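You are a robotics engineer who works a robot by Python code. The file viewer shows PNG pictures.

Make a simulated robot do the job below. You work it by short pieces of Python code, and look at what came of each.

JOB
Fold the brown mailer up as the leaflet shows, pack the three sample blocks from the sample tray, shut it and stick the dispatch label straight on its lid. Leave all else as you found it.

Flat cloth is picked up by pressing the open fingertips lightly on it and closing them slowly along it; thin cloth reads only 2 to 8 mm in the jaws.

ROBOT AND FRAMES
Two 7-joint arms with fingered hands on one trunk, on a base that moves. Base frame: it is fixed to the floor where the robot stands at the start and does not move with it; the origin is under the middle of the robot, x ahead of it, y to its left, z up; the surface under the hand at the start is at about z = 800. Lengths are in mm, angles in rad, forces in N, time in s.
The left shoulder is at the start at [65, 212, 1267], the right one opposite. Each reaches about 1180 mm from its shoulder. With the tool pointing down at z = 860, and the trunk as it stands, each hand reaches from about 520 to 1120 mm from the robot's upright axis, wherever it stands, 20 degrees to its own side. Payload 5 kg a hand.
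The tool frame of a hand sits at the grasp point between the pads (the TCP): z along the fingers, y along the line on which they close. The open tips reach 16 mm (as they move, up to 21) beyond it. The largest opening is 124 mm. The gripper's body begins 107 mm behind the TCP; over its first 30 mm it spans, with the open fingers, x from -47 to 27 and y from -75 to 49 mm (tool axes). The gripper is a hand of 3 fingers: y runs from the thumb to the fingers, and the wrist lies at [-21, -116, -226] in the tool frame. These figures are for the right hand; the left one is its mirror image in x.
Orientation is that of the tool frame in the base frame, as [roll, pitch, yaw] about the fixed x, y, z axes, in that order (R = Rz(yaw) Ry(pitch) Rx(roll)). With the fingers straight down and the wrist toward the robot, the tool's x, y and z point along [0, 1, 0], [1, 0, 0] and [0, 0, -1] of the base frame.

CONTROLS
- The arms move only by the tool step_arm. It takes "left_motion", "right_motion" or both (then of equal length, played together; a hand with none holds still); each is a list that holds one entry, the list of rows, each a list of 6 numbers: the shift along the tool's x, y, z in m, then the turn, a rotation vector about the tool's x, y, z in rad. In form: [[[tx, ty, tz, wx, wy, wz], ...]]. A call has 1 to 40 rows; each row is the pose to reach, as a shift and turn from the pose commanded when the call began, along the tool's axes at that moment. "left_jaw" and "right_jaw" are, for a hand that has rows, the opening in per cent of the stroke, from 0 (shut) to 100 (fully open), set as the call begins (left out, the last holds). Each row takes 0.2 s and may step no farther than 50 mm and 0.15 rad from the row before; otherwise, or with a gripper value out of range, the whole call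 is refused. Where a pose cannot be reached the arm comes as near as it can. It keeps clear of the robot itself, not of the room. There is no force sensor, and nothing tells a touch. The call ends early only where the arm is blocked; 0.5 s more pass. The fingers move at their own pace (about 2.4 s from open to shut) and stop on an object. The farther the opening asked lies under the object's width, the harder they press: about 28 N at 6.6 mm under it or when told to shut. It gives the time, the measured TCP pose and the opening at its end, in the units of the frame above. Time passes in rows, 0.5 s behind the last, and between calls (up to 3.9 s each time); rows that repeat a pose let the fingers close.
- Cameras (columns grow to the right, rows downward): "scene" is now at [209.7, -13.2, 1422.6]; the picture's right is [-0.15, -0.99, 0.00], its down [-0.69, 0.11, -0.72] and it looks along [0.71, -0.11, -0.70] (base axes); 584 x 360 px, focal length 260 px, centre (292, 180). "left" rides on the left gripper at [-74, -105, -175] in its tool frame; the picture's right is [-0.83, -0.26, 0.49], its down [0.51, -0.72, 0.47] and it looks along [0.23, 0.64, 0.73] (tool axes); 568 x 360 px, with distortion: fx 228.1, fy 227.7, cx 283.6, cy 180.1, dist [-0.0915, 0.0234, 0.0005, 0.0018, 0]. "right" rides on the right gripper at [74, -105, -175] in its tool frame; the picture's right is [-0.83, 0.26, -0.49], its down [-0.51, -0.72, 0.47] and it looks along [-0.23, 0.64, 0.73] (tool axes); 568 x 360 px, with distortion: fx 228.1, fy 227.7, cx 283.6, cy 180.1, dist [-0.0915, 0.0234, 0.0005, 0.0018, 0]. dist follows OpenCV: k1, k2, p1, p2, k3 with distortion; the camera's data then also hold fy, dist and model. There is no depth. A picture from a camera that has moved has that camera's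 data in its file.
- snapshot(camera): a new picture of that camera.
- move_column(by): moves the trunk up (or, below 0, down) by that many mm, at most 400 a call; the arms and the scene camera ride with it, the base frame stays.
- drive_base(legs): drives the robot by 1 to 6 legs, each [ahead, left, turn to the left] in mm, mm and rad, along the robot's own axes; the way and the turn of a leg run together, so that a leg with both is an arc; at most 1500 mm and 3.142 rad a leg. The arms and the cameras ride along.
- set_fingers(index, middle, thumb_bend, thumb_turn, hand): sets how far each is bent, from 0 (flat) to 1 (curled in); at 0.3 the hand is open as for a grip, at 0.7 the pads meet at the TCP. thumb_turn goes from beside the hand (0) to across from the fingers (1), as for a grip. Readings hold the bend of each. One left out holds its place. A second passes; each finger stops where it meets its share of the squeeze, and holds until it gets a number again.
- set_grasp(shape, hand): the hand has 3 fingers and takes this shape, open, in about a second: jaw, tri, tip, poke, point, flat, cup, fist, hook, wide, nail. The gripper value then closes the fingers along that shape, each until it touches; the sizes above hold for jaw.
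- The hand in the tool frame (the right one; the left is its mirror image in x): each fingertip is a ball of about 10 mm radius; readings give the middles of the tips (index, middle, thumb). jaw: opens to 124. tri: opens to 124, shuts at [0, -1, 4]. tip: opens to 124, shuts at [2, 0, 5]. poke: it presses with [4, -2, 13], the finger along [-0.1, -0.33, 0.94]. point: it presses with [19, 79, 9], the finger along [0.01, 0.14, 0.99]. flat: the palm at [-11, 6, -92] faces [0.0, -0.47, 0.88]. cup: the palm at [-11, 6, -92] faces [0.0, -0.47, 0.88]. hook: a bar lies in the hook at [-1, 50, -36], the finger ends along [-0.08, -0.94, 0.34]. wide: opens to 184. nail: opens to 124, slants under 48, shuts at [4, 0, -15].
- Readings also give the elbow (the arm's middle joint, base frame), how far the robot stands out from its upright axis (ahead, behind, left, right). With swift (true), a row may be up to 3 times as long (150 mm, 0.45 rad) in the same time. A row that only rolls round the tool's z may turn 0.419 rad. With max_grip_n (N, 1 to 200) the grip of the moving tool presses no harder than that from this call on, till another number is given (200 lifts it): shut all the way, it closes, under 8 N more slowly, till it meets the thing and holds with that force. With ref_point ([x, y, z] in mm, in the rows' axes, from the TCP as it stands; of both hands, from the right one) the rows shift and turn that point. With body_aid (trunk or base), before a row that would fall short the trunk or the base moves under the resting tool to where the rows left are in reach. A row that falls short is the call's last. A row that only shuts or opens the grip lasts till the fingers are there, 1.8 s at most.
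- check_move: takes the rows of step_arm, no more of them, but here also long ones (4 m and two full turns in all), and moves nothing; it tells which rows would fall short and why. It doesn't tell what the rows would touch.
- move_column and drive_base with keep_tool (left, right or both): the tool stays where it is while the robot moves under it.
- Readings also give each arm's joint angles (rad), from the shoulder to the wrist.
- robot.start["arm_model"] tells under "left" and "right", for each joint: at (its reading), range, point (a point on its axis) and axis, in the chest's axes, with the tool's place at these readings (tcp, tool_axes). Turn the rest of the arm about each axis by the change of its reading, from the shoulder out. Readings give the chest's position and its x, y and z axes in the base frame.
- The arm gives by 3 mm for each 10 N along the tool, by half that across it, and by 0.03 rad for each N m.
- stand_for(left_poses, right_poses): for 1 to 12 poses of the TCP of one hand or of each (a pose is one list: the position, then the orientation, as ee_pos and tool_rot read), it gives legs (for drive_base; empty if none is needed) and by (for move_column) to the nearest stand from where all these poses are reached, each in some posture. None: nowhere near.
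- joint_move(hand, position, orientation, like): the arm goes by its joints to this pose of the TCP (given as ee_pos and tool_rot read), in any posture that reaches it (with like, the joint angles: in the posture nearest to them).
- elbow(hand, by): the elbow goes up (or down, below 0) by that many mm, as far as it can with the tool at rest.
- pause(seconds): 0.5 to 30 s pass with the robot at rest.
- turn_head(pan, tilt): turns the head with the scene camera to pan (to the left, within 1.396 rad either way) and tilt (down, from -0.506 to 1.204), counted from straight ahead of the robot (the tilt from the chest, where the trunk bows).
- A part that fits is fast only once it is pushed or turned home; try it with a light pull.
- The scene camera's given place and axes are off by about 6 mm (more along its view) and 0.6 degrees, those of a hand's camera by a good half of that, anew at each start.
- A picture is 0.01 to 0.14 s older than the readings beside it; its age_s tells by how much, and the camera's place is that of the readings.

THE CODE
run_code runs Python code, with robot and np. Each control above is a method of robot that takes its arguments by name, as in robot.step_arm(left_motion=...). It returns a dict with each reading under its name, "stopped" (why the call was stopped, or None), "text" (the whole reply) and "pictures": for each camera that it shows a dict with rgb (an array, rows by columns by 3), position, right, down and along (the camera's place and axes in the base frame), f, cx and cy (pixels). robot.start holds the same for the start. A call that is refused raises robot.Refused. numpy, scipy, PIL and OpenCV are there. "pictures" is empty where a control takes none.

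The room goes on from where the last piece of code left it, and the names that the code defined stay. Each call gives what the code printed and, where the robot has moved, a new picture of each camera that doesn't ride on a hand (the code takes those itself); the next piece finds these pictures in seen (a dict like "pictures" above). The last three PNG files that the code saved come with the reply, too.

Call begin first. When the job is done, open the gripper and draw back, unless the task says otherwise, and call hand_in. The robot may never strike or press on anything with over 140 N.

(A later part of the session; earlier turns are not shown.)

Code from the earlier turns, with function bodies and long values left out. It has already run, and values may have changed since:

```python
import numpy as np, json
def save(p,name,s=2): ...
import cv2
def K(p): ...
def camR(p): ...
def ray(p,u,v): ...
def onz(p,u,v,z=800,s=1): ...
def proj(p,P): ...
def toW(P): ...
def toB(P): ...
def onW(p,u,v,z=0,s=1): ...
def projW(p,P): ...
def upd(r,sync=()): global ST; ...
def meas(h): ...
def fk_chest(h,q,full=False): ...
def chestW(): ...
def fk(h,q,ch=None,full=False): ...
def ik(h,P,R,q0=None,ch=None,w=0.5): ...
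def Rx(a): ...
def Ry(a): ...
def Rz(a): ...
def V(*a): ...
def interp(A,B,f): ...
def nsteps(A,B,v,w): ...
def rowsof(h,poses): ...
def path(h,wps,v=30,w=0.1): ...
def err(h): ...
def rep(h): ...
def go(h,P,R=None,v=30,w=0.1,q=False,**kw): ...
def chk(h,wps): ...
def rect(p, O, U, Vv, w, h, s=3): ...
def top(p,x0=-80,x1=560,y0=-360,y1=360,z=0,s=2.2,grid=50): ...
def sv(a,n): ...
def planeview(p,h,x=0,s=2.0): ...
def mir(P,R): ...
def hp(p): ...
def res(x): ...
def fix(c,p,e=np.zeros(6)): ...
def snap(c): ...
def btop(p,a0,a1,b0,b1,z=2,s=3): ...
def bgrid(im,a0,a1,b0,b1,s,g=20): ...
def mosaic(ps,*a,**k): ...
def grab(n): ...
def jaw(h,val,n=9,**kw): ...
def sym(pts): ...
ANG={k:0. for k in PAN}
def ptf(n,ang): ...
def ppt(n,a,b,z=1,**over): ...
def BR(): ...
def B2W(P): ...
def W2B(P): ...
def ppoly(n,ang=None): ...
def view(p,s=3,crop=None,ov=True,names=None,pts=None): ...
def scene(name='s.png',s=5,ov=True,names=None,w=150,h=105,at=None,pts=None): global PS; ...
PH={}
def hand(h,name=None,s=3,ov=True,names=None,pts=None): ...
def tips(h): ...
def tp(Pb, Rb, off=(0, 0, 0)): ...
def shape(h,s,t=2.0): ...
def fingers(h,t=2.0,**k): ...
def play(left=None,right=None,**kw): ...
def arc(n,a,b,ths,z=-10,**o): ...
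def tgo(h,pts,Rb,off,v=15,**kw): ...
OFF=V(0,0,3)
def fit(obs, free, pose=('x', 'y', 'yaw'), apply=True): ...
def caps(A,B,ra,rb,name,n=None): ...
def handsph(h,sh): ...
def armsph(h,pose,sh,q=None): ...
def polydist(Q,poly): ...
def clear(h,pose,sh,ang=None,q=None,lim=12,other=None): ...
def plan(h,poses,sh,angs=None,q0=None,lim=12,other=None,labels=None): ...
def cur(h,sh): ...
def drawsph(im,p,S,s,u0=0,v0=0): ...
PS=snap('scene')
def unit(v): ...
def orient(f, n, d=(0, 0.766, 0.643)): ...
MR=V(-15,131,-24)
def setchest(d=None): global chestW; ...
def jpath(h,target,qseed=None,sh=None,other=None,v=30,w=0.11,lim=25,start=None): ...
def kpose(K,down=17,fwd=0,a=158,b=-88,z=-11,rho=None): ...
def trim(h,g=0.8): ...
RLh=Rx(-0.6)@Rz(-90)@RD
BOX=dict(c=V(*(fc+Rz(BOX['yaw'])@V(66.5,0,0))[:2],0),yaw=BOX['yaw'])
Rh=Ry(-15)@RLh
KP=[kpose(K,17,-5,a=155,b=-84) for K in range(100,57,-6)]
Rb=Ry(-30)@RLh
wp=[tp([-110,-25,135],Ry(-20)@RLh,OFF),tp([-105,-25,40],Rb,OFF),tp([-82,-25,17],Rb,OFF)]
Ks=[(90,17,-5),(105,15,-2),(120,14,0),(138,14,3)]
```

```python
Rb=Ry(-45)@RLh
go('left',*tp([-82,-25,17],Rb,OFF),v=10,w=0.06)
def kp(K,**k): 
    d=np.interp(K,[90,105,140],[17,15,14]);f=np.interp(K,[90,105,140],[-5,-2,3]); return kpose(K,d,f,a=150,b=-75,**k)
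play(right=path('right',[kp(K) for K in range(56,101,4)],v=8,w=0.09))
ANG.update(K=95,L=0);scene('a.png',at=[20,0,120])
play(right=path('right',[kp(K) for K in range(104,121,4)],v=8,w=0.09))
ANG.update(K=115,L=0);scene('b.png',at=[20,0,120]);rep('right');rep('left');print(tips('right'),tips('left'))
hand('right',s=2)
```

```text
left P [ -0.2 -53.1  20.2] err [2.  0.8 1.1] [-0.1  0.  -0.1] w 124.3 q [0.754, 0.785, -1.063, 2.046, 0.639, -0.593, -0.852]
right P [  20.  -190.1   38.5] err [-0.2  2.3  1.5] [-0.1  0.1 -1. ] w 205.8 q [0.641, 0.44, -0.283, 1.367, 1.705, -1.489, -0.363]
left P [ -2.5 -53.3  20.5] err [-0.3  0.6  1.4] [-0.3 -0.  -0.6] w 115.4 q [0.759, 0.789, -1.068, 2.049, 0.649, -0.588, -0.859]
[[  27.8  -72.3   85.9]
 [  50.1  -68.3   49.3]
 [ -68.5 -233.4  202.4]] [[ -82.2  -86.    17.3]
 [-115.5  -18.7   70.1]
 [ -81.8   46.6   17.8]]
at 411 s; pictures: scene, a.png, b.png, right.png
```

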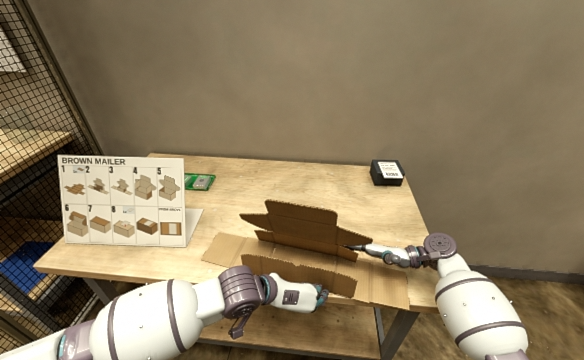

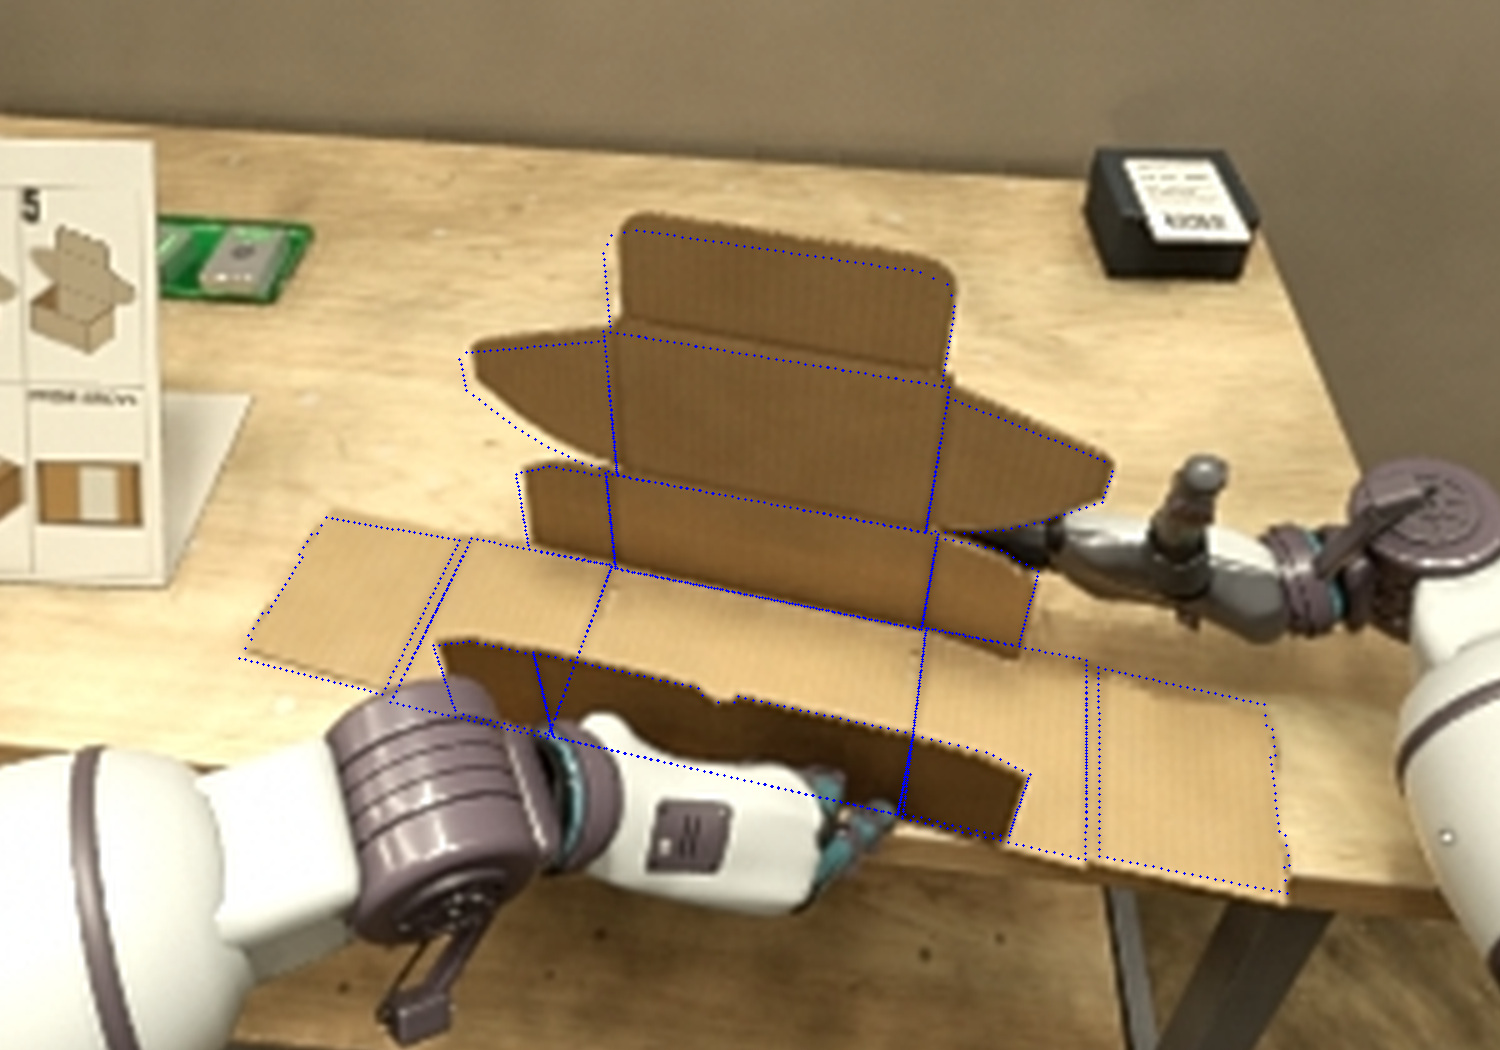

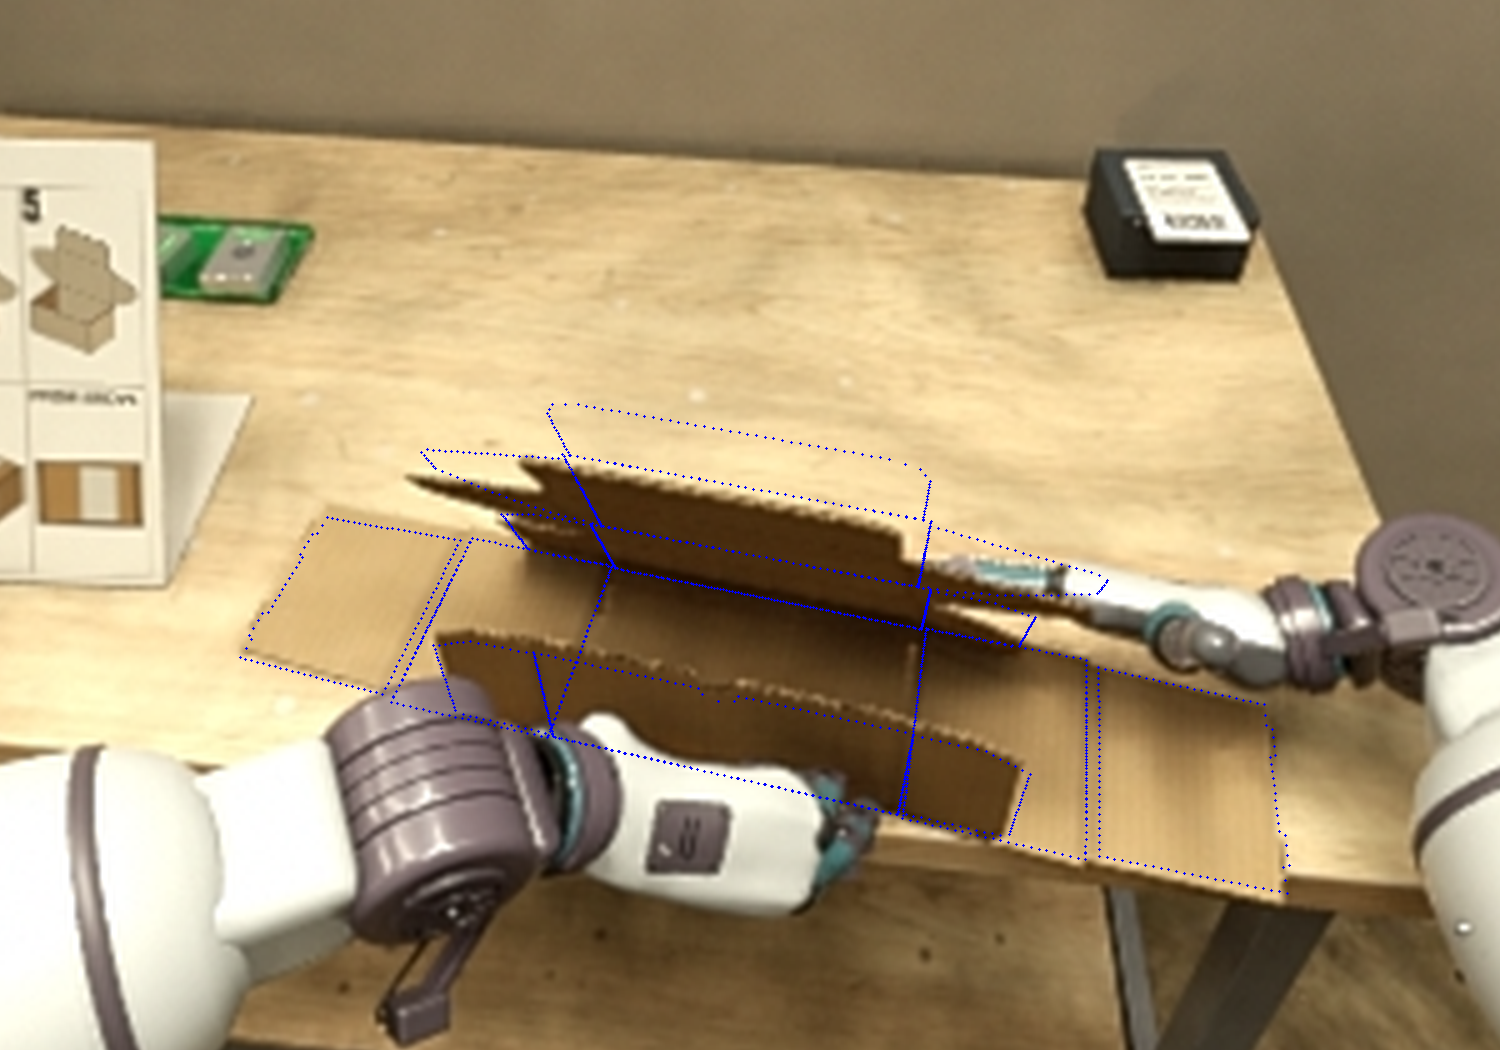

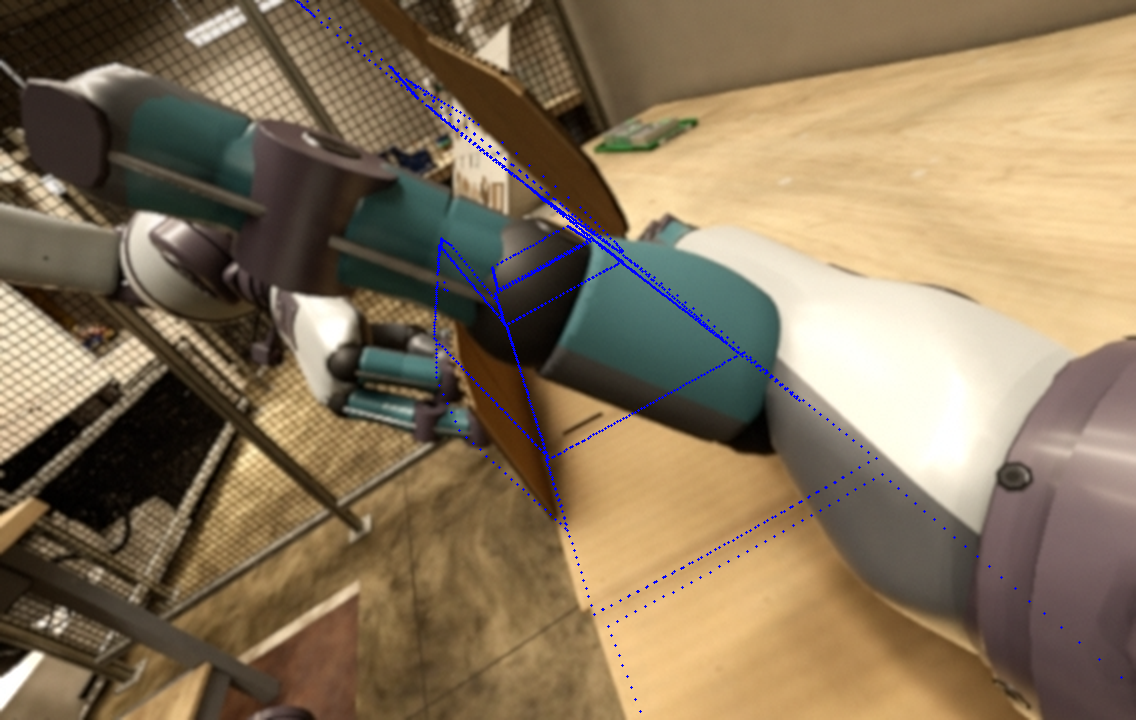

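```python
upd(robot.pause(seconds=2))
scene('a.png',at=[20,0,120]);hand('right',s=2);print(tips('right'),tips('left'))
```

```text
[[  25.5  -72.1   83.9]
 [  53.8  -66.4   53.2]
 [ -67.8 -233.1  202.3]] [[ -82.   -86.4   16.5]
 [-115.1  -18.5   69.6]
 [ -81.8   47.1   17.4]]
at 416 s; pictures: scene, a.png, right.png
```

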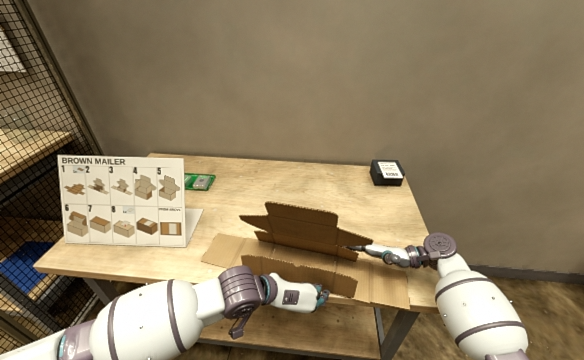

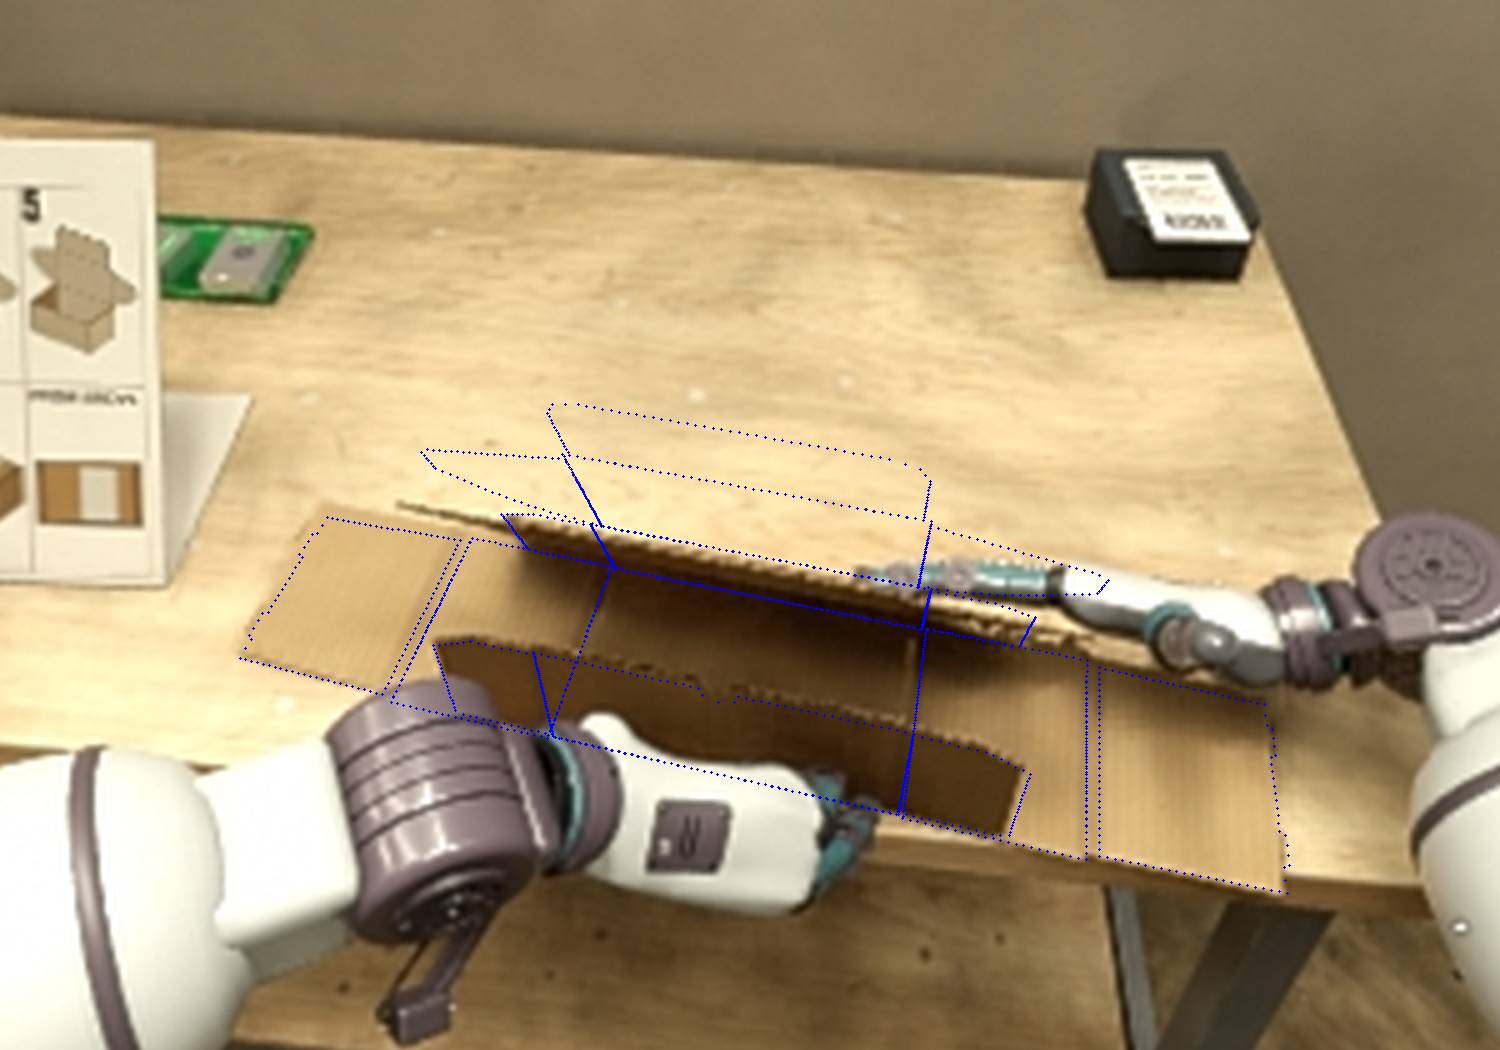

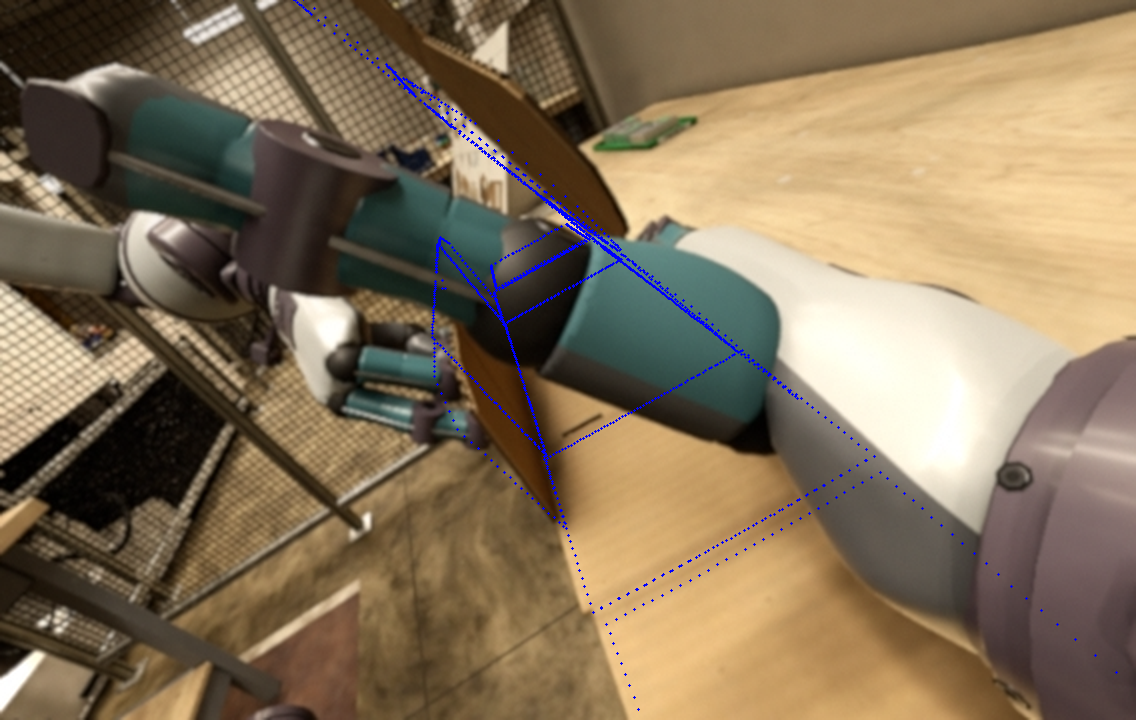

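```python
play(right=path('right',[kp(K) for K in list(range(123,133,3))+list(range(129,72,-4))],v=8,w=0.09))
upd(robot.pause(seconds=3))
ANG.update(K=90,L=0);scene('a.png',at=[20,0,120]);hand('right',s=2);print(tips('right'),tips('left'))
```

```text
[[ 103.5  -73.1   76.5]
 [  96.7  -70.4   43.5]
 [ 102.  -216.4  253. ]] [[ -81.7  -93.7   17.3]
 [-114.7  -18.9   69.3]
 [ -81.6   46.9   17.1]]
at 428 s; pictures: scene, a.png, right.png
```

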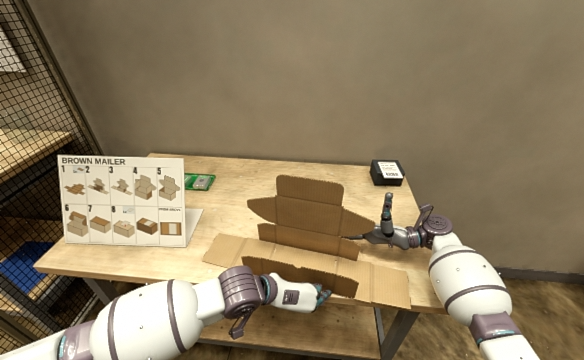

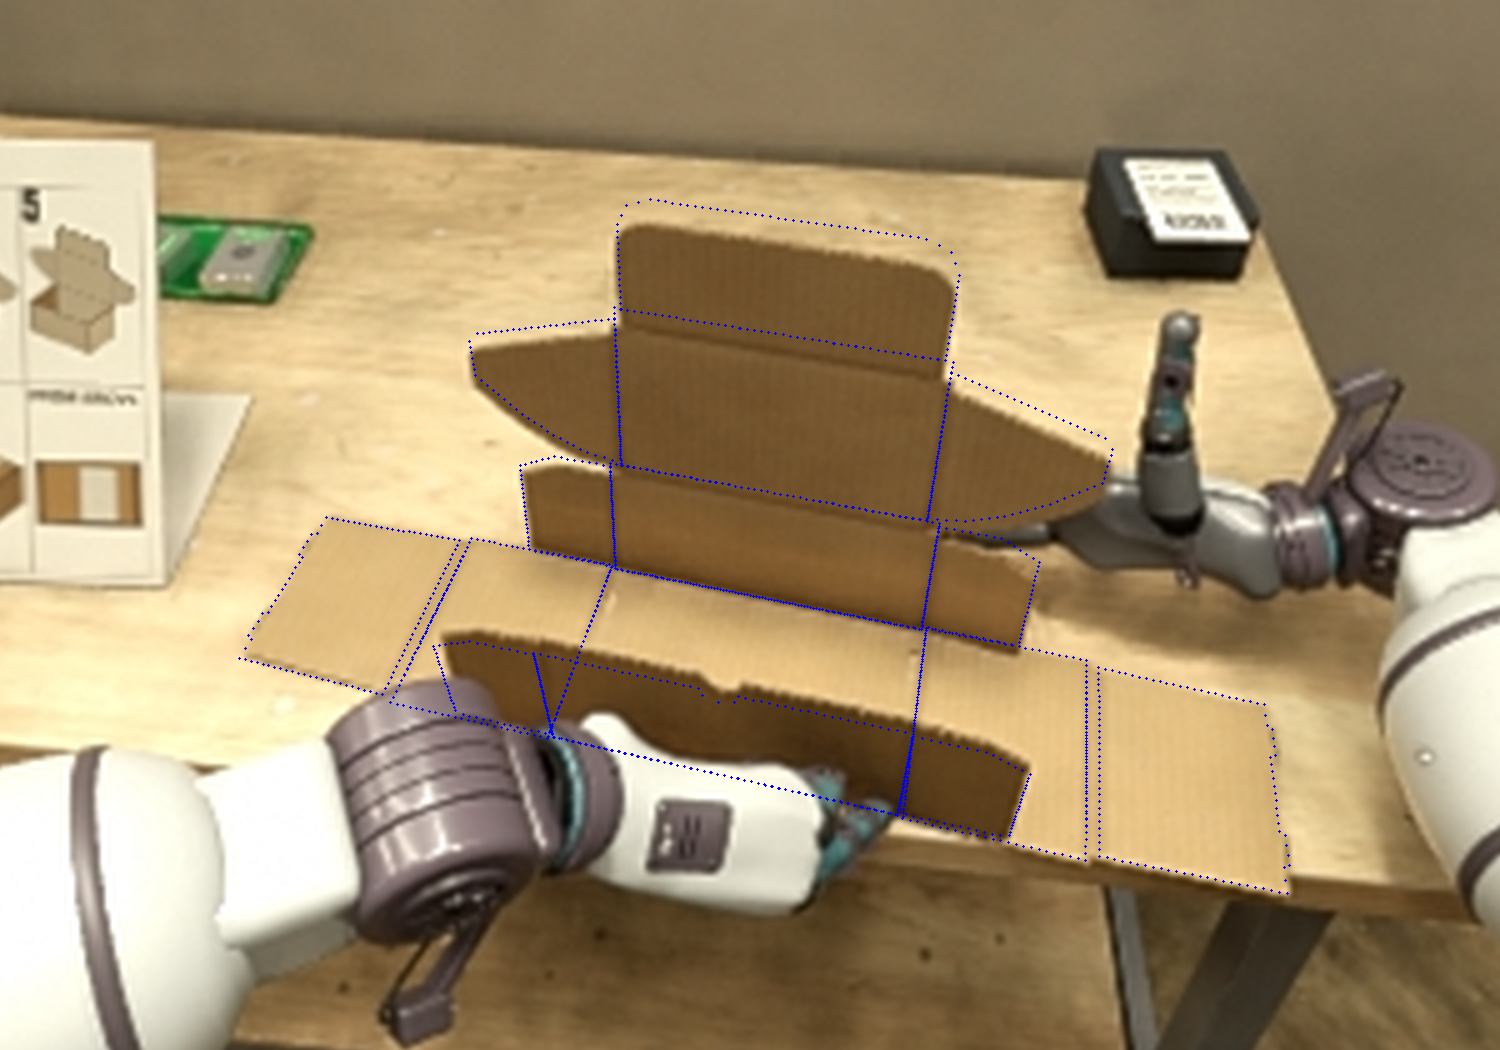

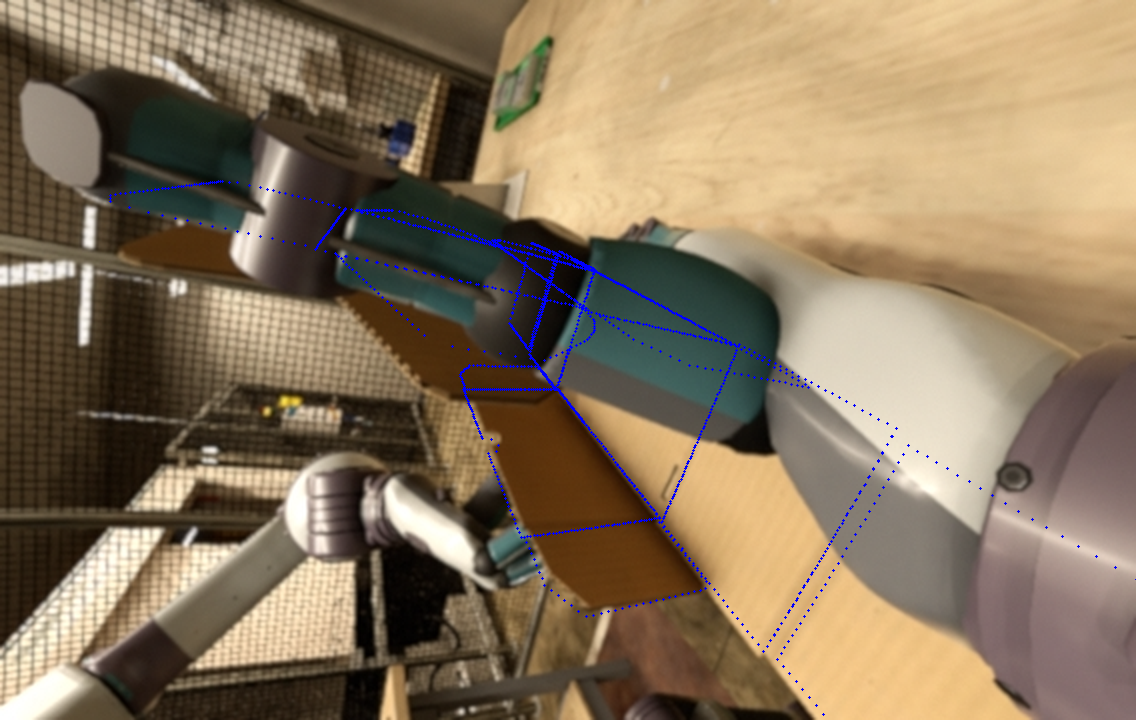

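```python
def series(n,dt,crop=(230,150,390,310),s=2,cols=5):
    ims=[]
    for i in range(n):
        if dt: upd(robot.pause(seconds=dt))
        r=robot.snapshot(camera='scene'); p=fix('scene',r['pictures']['scene']); im=view(p,s,crop,names=['K','L','T','F']).copy()
        cv2.putText(im,str(r.get('time_s')),(3,14),0,0.5,(255,0,0),1); ims.append(im)
    sv(np.vstack([np.hstack(ims[i:i+cols]) for i in range(0,n,cols)]),'a.png')
series(15,0.5)
```

```text
at 438 s; pictures: scene, a.png
```

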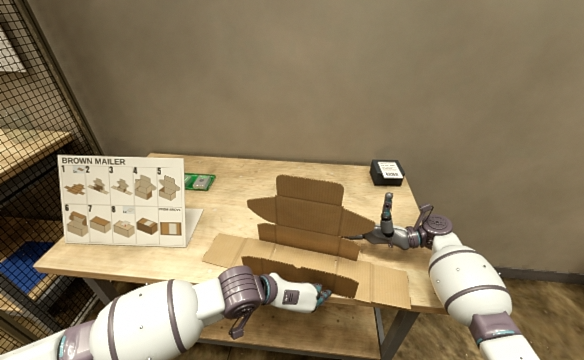

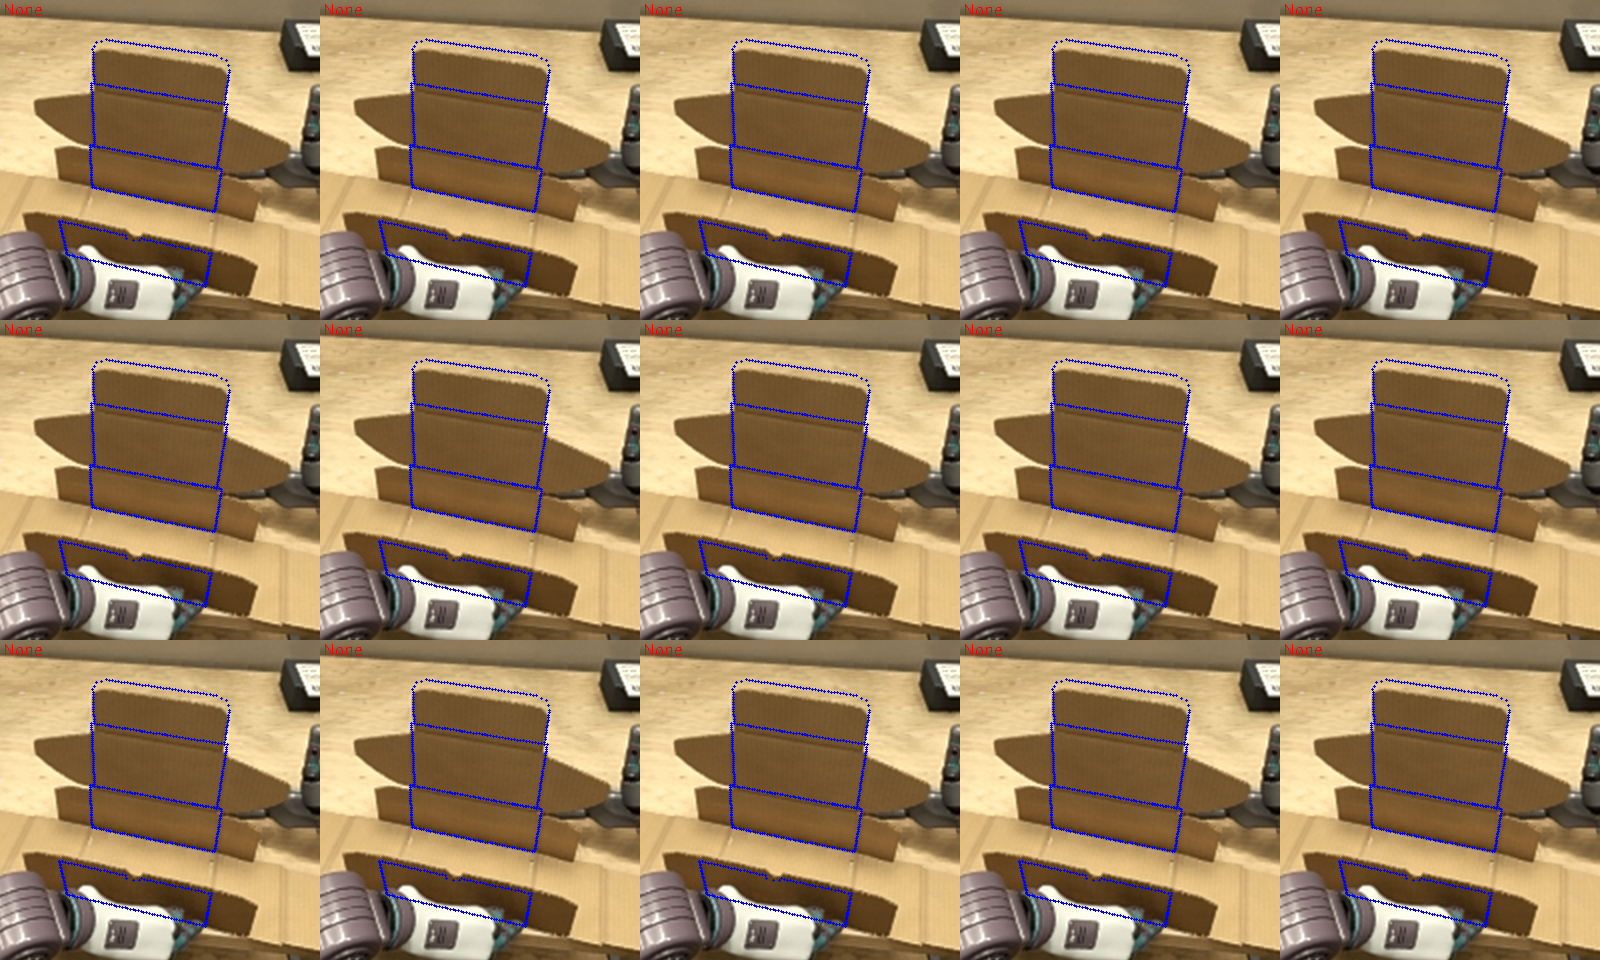

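```python
play(left=path('left',[tp([-105,-25,40],Ry(-35)@RLh,OFF),tp([-115,0,135],Ry(-20)@RLh,OFF),tp([-40,30,140],Ry(-15)@RLh,OFF)],v=25))
scene('a.png',at=[20,0,120]);hand('left',s=2)
```

```text
at 444 s; pictures: scene, a.png, left.png
```

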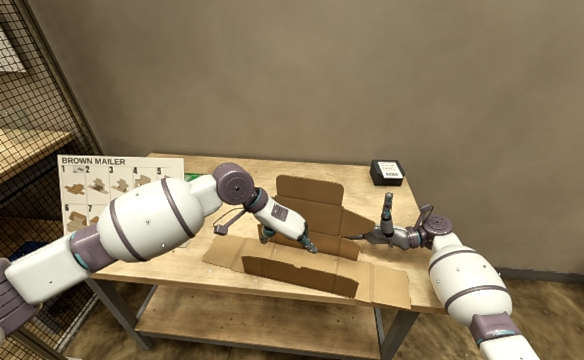

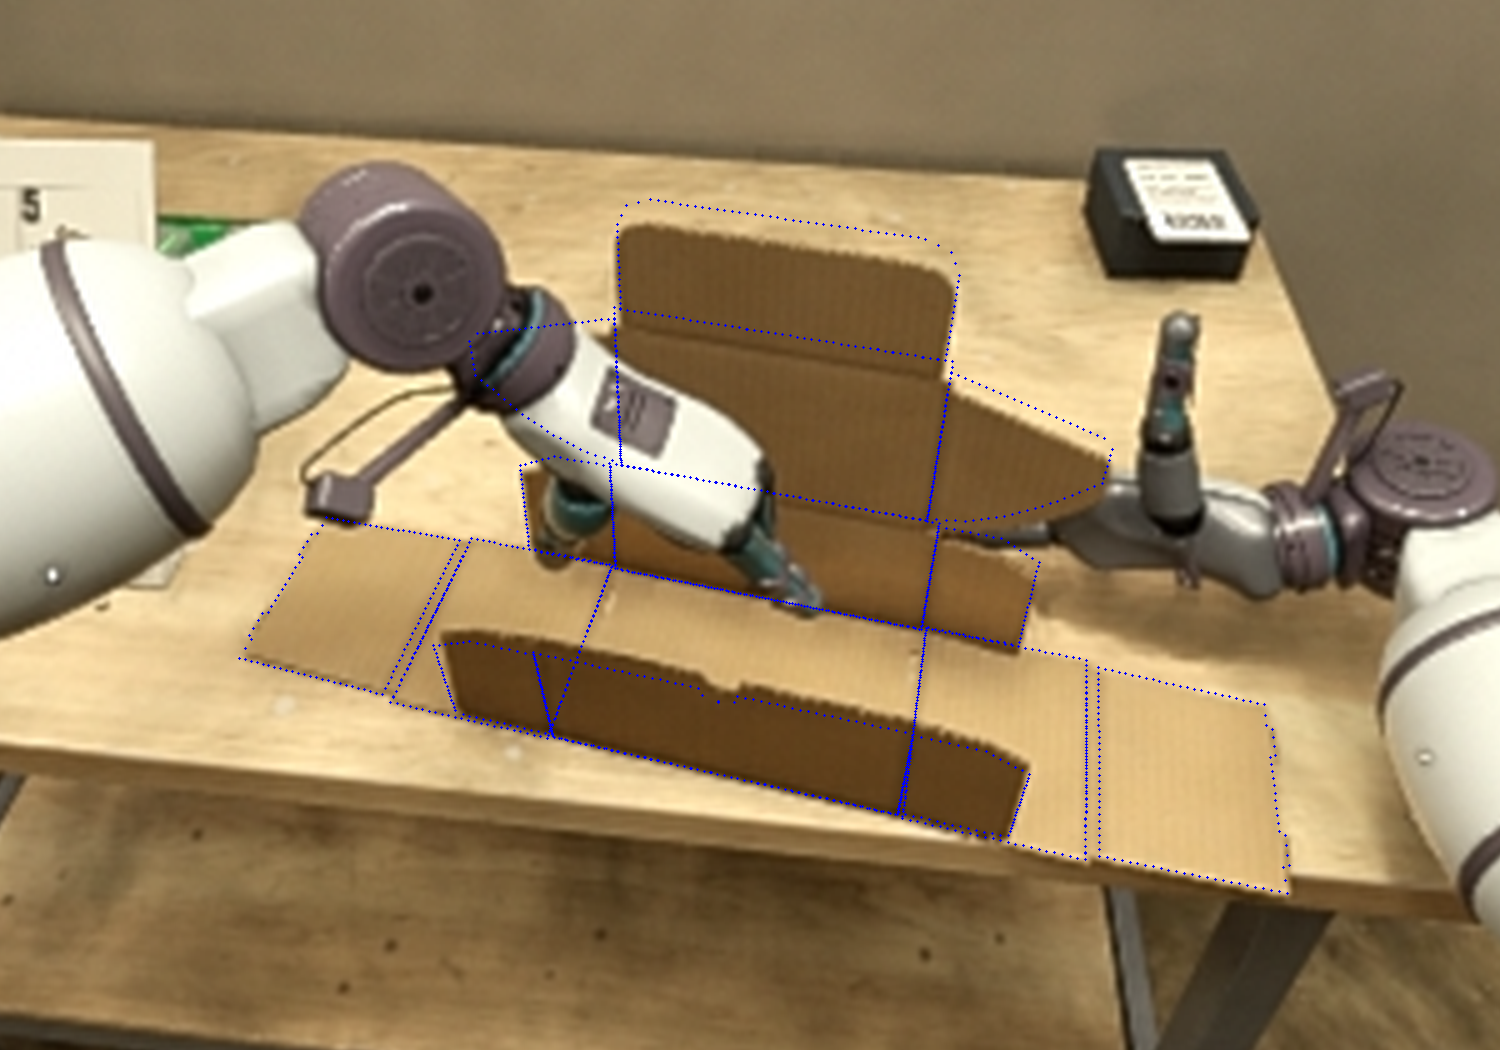

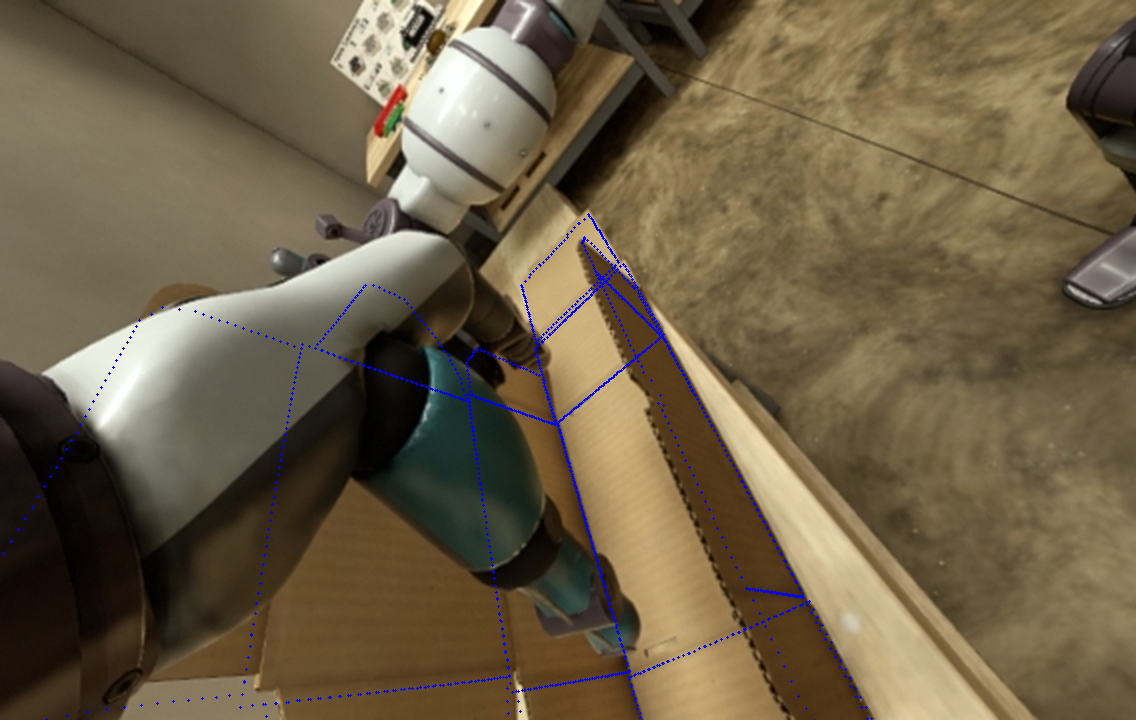

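```python
fit([(PS,None,[('Ir',-61,-319,1288,897),('Il',-61,319,241,657),('K',170,-100,930,531),('L',300,-97,947,378),('eFr',-152,-167.5,1028,767),('F',-169,-11,741,685),('eFl',-152,167.5,441,636),('eKr',72,-167,1018,654),('eKr',152,-167.5,1038,576),('Wr',227,-191,1107,494)]),
     (PH['left'],2,[('base',35,102,661,645),('L',300,97.5,258,688),('K',170,101,512,676),('Ir',61,-319,523,284),('F',-169,11,648,406),('F',-169,-11,631,367)])],['F','K','L'])
ANG['K']=min(ANG['K'],92)
Rh=Ry(-15)@RLh
hold=tp([5,28,8.5],Rh,OFF)
plan('left',[hold],'tip')
def epose(n,th,az,down=25,r=47,zt=24,h='right',palm=None):
    # flat hand, thumb up, middle fingertip on the ear's outer face
    g=-1 if n[-1]=='r' else 1; s=1 if n[1]=='K' else -1
    P=ppt(n,s*(66.5+zt),g*(105+r),-11,**{n:th,n[1]:90})
    f=Rz(az)@V(0,-g*np.cos(np.radians(down)),-np.sin(np.radians(down)))
    return tp(P,orient(f,V(-1,0,0) if palm is None else palm),MR*V(-g,1,1))
TH=[-15,0,30,60,90,115,132]
oth=armsph('left',hold,'tip',ik('left',*hold)[0])
plan('right',[epose('eKr',t,np.interp(t,[0,130],[5,12])) for t in TH],'flatL',[{'eKr':max(t,0)} for t in TH],labels=TH,other=oth)
plan('right',[epose('eFr',t,-20) for t in TH],'flatL',[{'eFr':max(t,0),'eKr':92} for t in TH],labels=TH,other=oth)
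```

```text
res px [ 0.6  0.2  0.3  0.2  0.9 -0.8  1.3  0.9  1.2  0.1  0.5  0.4 -0.2  0.3  0.8 -1.6  1.  -1.7 -0.1  0.6  0.6  1.2 -0.5 -0.1  0.6  0.2 -0.4 -0.7 -0.2
  0.1  1.3  4.1]
BOX {'c': array([ 83.1, -42.6,   0. ]), 'yaw': np.float64(-7.9)} {'F': np.float64(86.2), 'K': np.float64(91.4), 'L': np.float64(4.1)}
0 e0 [ 1.1  0.7 -1.1  1.6  1.4 -1.  -1.1] el [-255.  406.  258.] base/idx3:-4 base/th3:-4 table/idx3:-2 table/th3:-2 Sl/th3:-1
-15 e0 [ 0.8  0.5 -0.3  1.2  1.8 -1.7  0.1] el [-309. -509.  180.] eKr/idx3:12
0 e0 [ 0.8  0.5 -0.3  1.2  1.8 -1.7  0.1] el [-321. -516.  177.] eKr/idx3:0 eKr/mid3:2
30 e0 [ 0.7  0.5 -0.3  1.3  1.8 -1.7  0.1] el [-337. -523.  172.] eKr/idx3:0 eKr/mid3:2
60 e0 [ 0.7  0.5 -0.3  1.3  1.8 -1.7  0.2] el [-348. -523.  166.] eKr/idx3:0 eKr/mid3:1
90 e0 [ 0.7  0.5 -0.3  1.4  1.8 -1.7  0.2] el [-347. -515.  162.] eKr/idx3:1 eKr/mid3:1
115 e0 [ 0.7  0.5 -0.4  1.4  1.8 -1.7  0.2] el [-336. -504.  161.] eKr/idx3:1 eKr/mid3:1
132 e0 [ 0.7  0.5 -0.4  1.3  1.8 -1.7  0.2] el [-325. -494.  161.] eKr/idx3:0 eKr/mid3:1 OTHER:idx3/mid3:29
-15 e0 [ 0.1  0.5  0.   2.   1.5 -1.3  0.3] el [-602. -498.  108.] eFr/mid3:11
0 e0 [ 0.1  0.5  0.   2.   1.5 -1.3  0.3] el [-591. -500.  108.] eFr/mid3:-1 eFr/idx3:5
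30 e0 [ 0.1  0.5 -0.   1.9  1.5 -1.3  0.3] el [-567. -499.  105.] eFr/mid3:0 eFr/idx3:3
60 e0 [ 0.2  0.5 -0.   1.9  1.5 -1.3  0.3] el [-543. -492.  101.] eFr/idx3:0 eFr/mid3:0
90 e0 [ 0.2  0.4 -0.1  1.9  1.4 -1.3  0.3] el [-526. -480.   96.] eFr/idx3:-2 eFr/mid3:1
115 e0 [ 0.3  0.4 -0.1  1.9  1.4 -1.3  0.4] el [-520. -470.   92.] eFr/idx3:-4 eFr/mid3:2
132 e0 [ 0.3  0.4 -0.1  1.9  1.4 -1.3  0.4] el [-521. -463.   89.] eFr/idx3:-4 eFr/mid3:2 OTHER:idx3/mid3:33
at 444 s; pictures: none, as the robot has not moved
```

```python
Rh=Ry(-19)@RLh
go('left',*tp([5,28,40],Rh,OFF),v=20);trim('left');go('left',*tp([5,28,8],Rh,OFF),v=6);print(tips('left'))
def ek(t): return epose('eKr',t,np.interp(t,[0,130],[5,12]),down=18,r=46,zt=22)
play(right=path('right',[ek(-22)],v=15));trim('right')
play(right=path('right',[ek(t) for t in range(-10,61,7)],v=8))
ANG['eKr']=60;scene('a.png',at=[20,0,100])
play(right=path('right',[ek(t) for t in range(67,131,7)],v=8))
ANG['eKr']=130;scene('b.png',at=[20,0,100]);print(tips('right'))
play(right=path('right',[ek(t) for t in range(123,59,-9)],v=8))
ANG['eKr']=92;scene('c.png',at=[20,0,100])
```

```text
left P [ 91.5 -16.2  44. ] err [ 0.5 -0.8  1.2] [0.  0.1 0. ] w 116.4 q [1.059, 0.686, -1.049, 1.709, 1.349, -0.967, -1.082]
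left P [ 90.9 -13.6  14.8] err [-0.1  1.7  4. ] [ 0.  -0.   0.1] w 117.1 q [1.028, 0.674, -1.054, 1.67, 1.342, -0.935, -1.122]
[[  5.  -39.5  11.9]
 [ -2.4  34.9  73. ]
 [  5.6 102.7  12.2]]
[[  23.4  -88.1   60.9]
 [  18.8  -83.8   26.7]
 [   8.6 -235.2  231.4]]
at 461 s; pictures: scene, a.png, b.png, c.png
```

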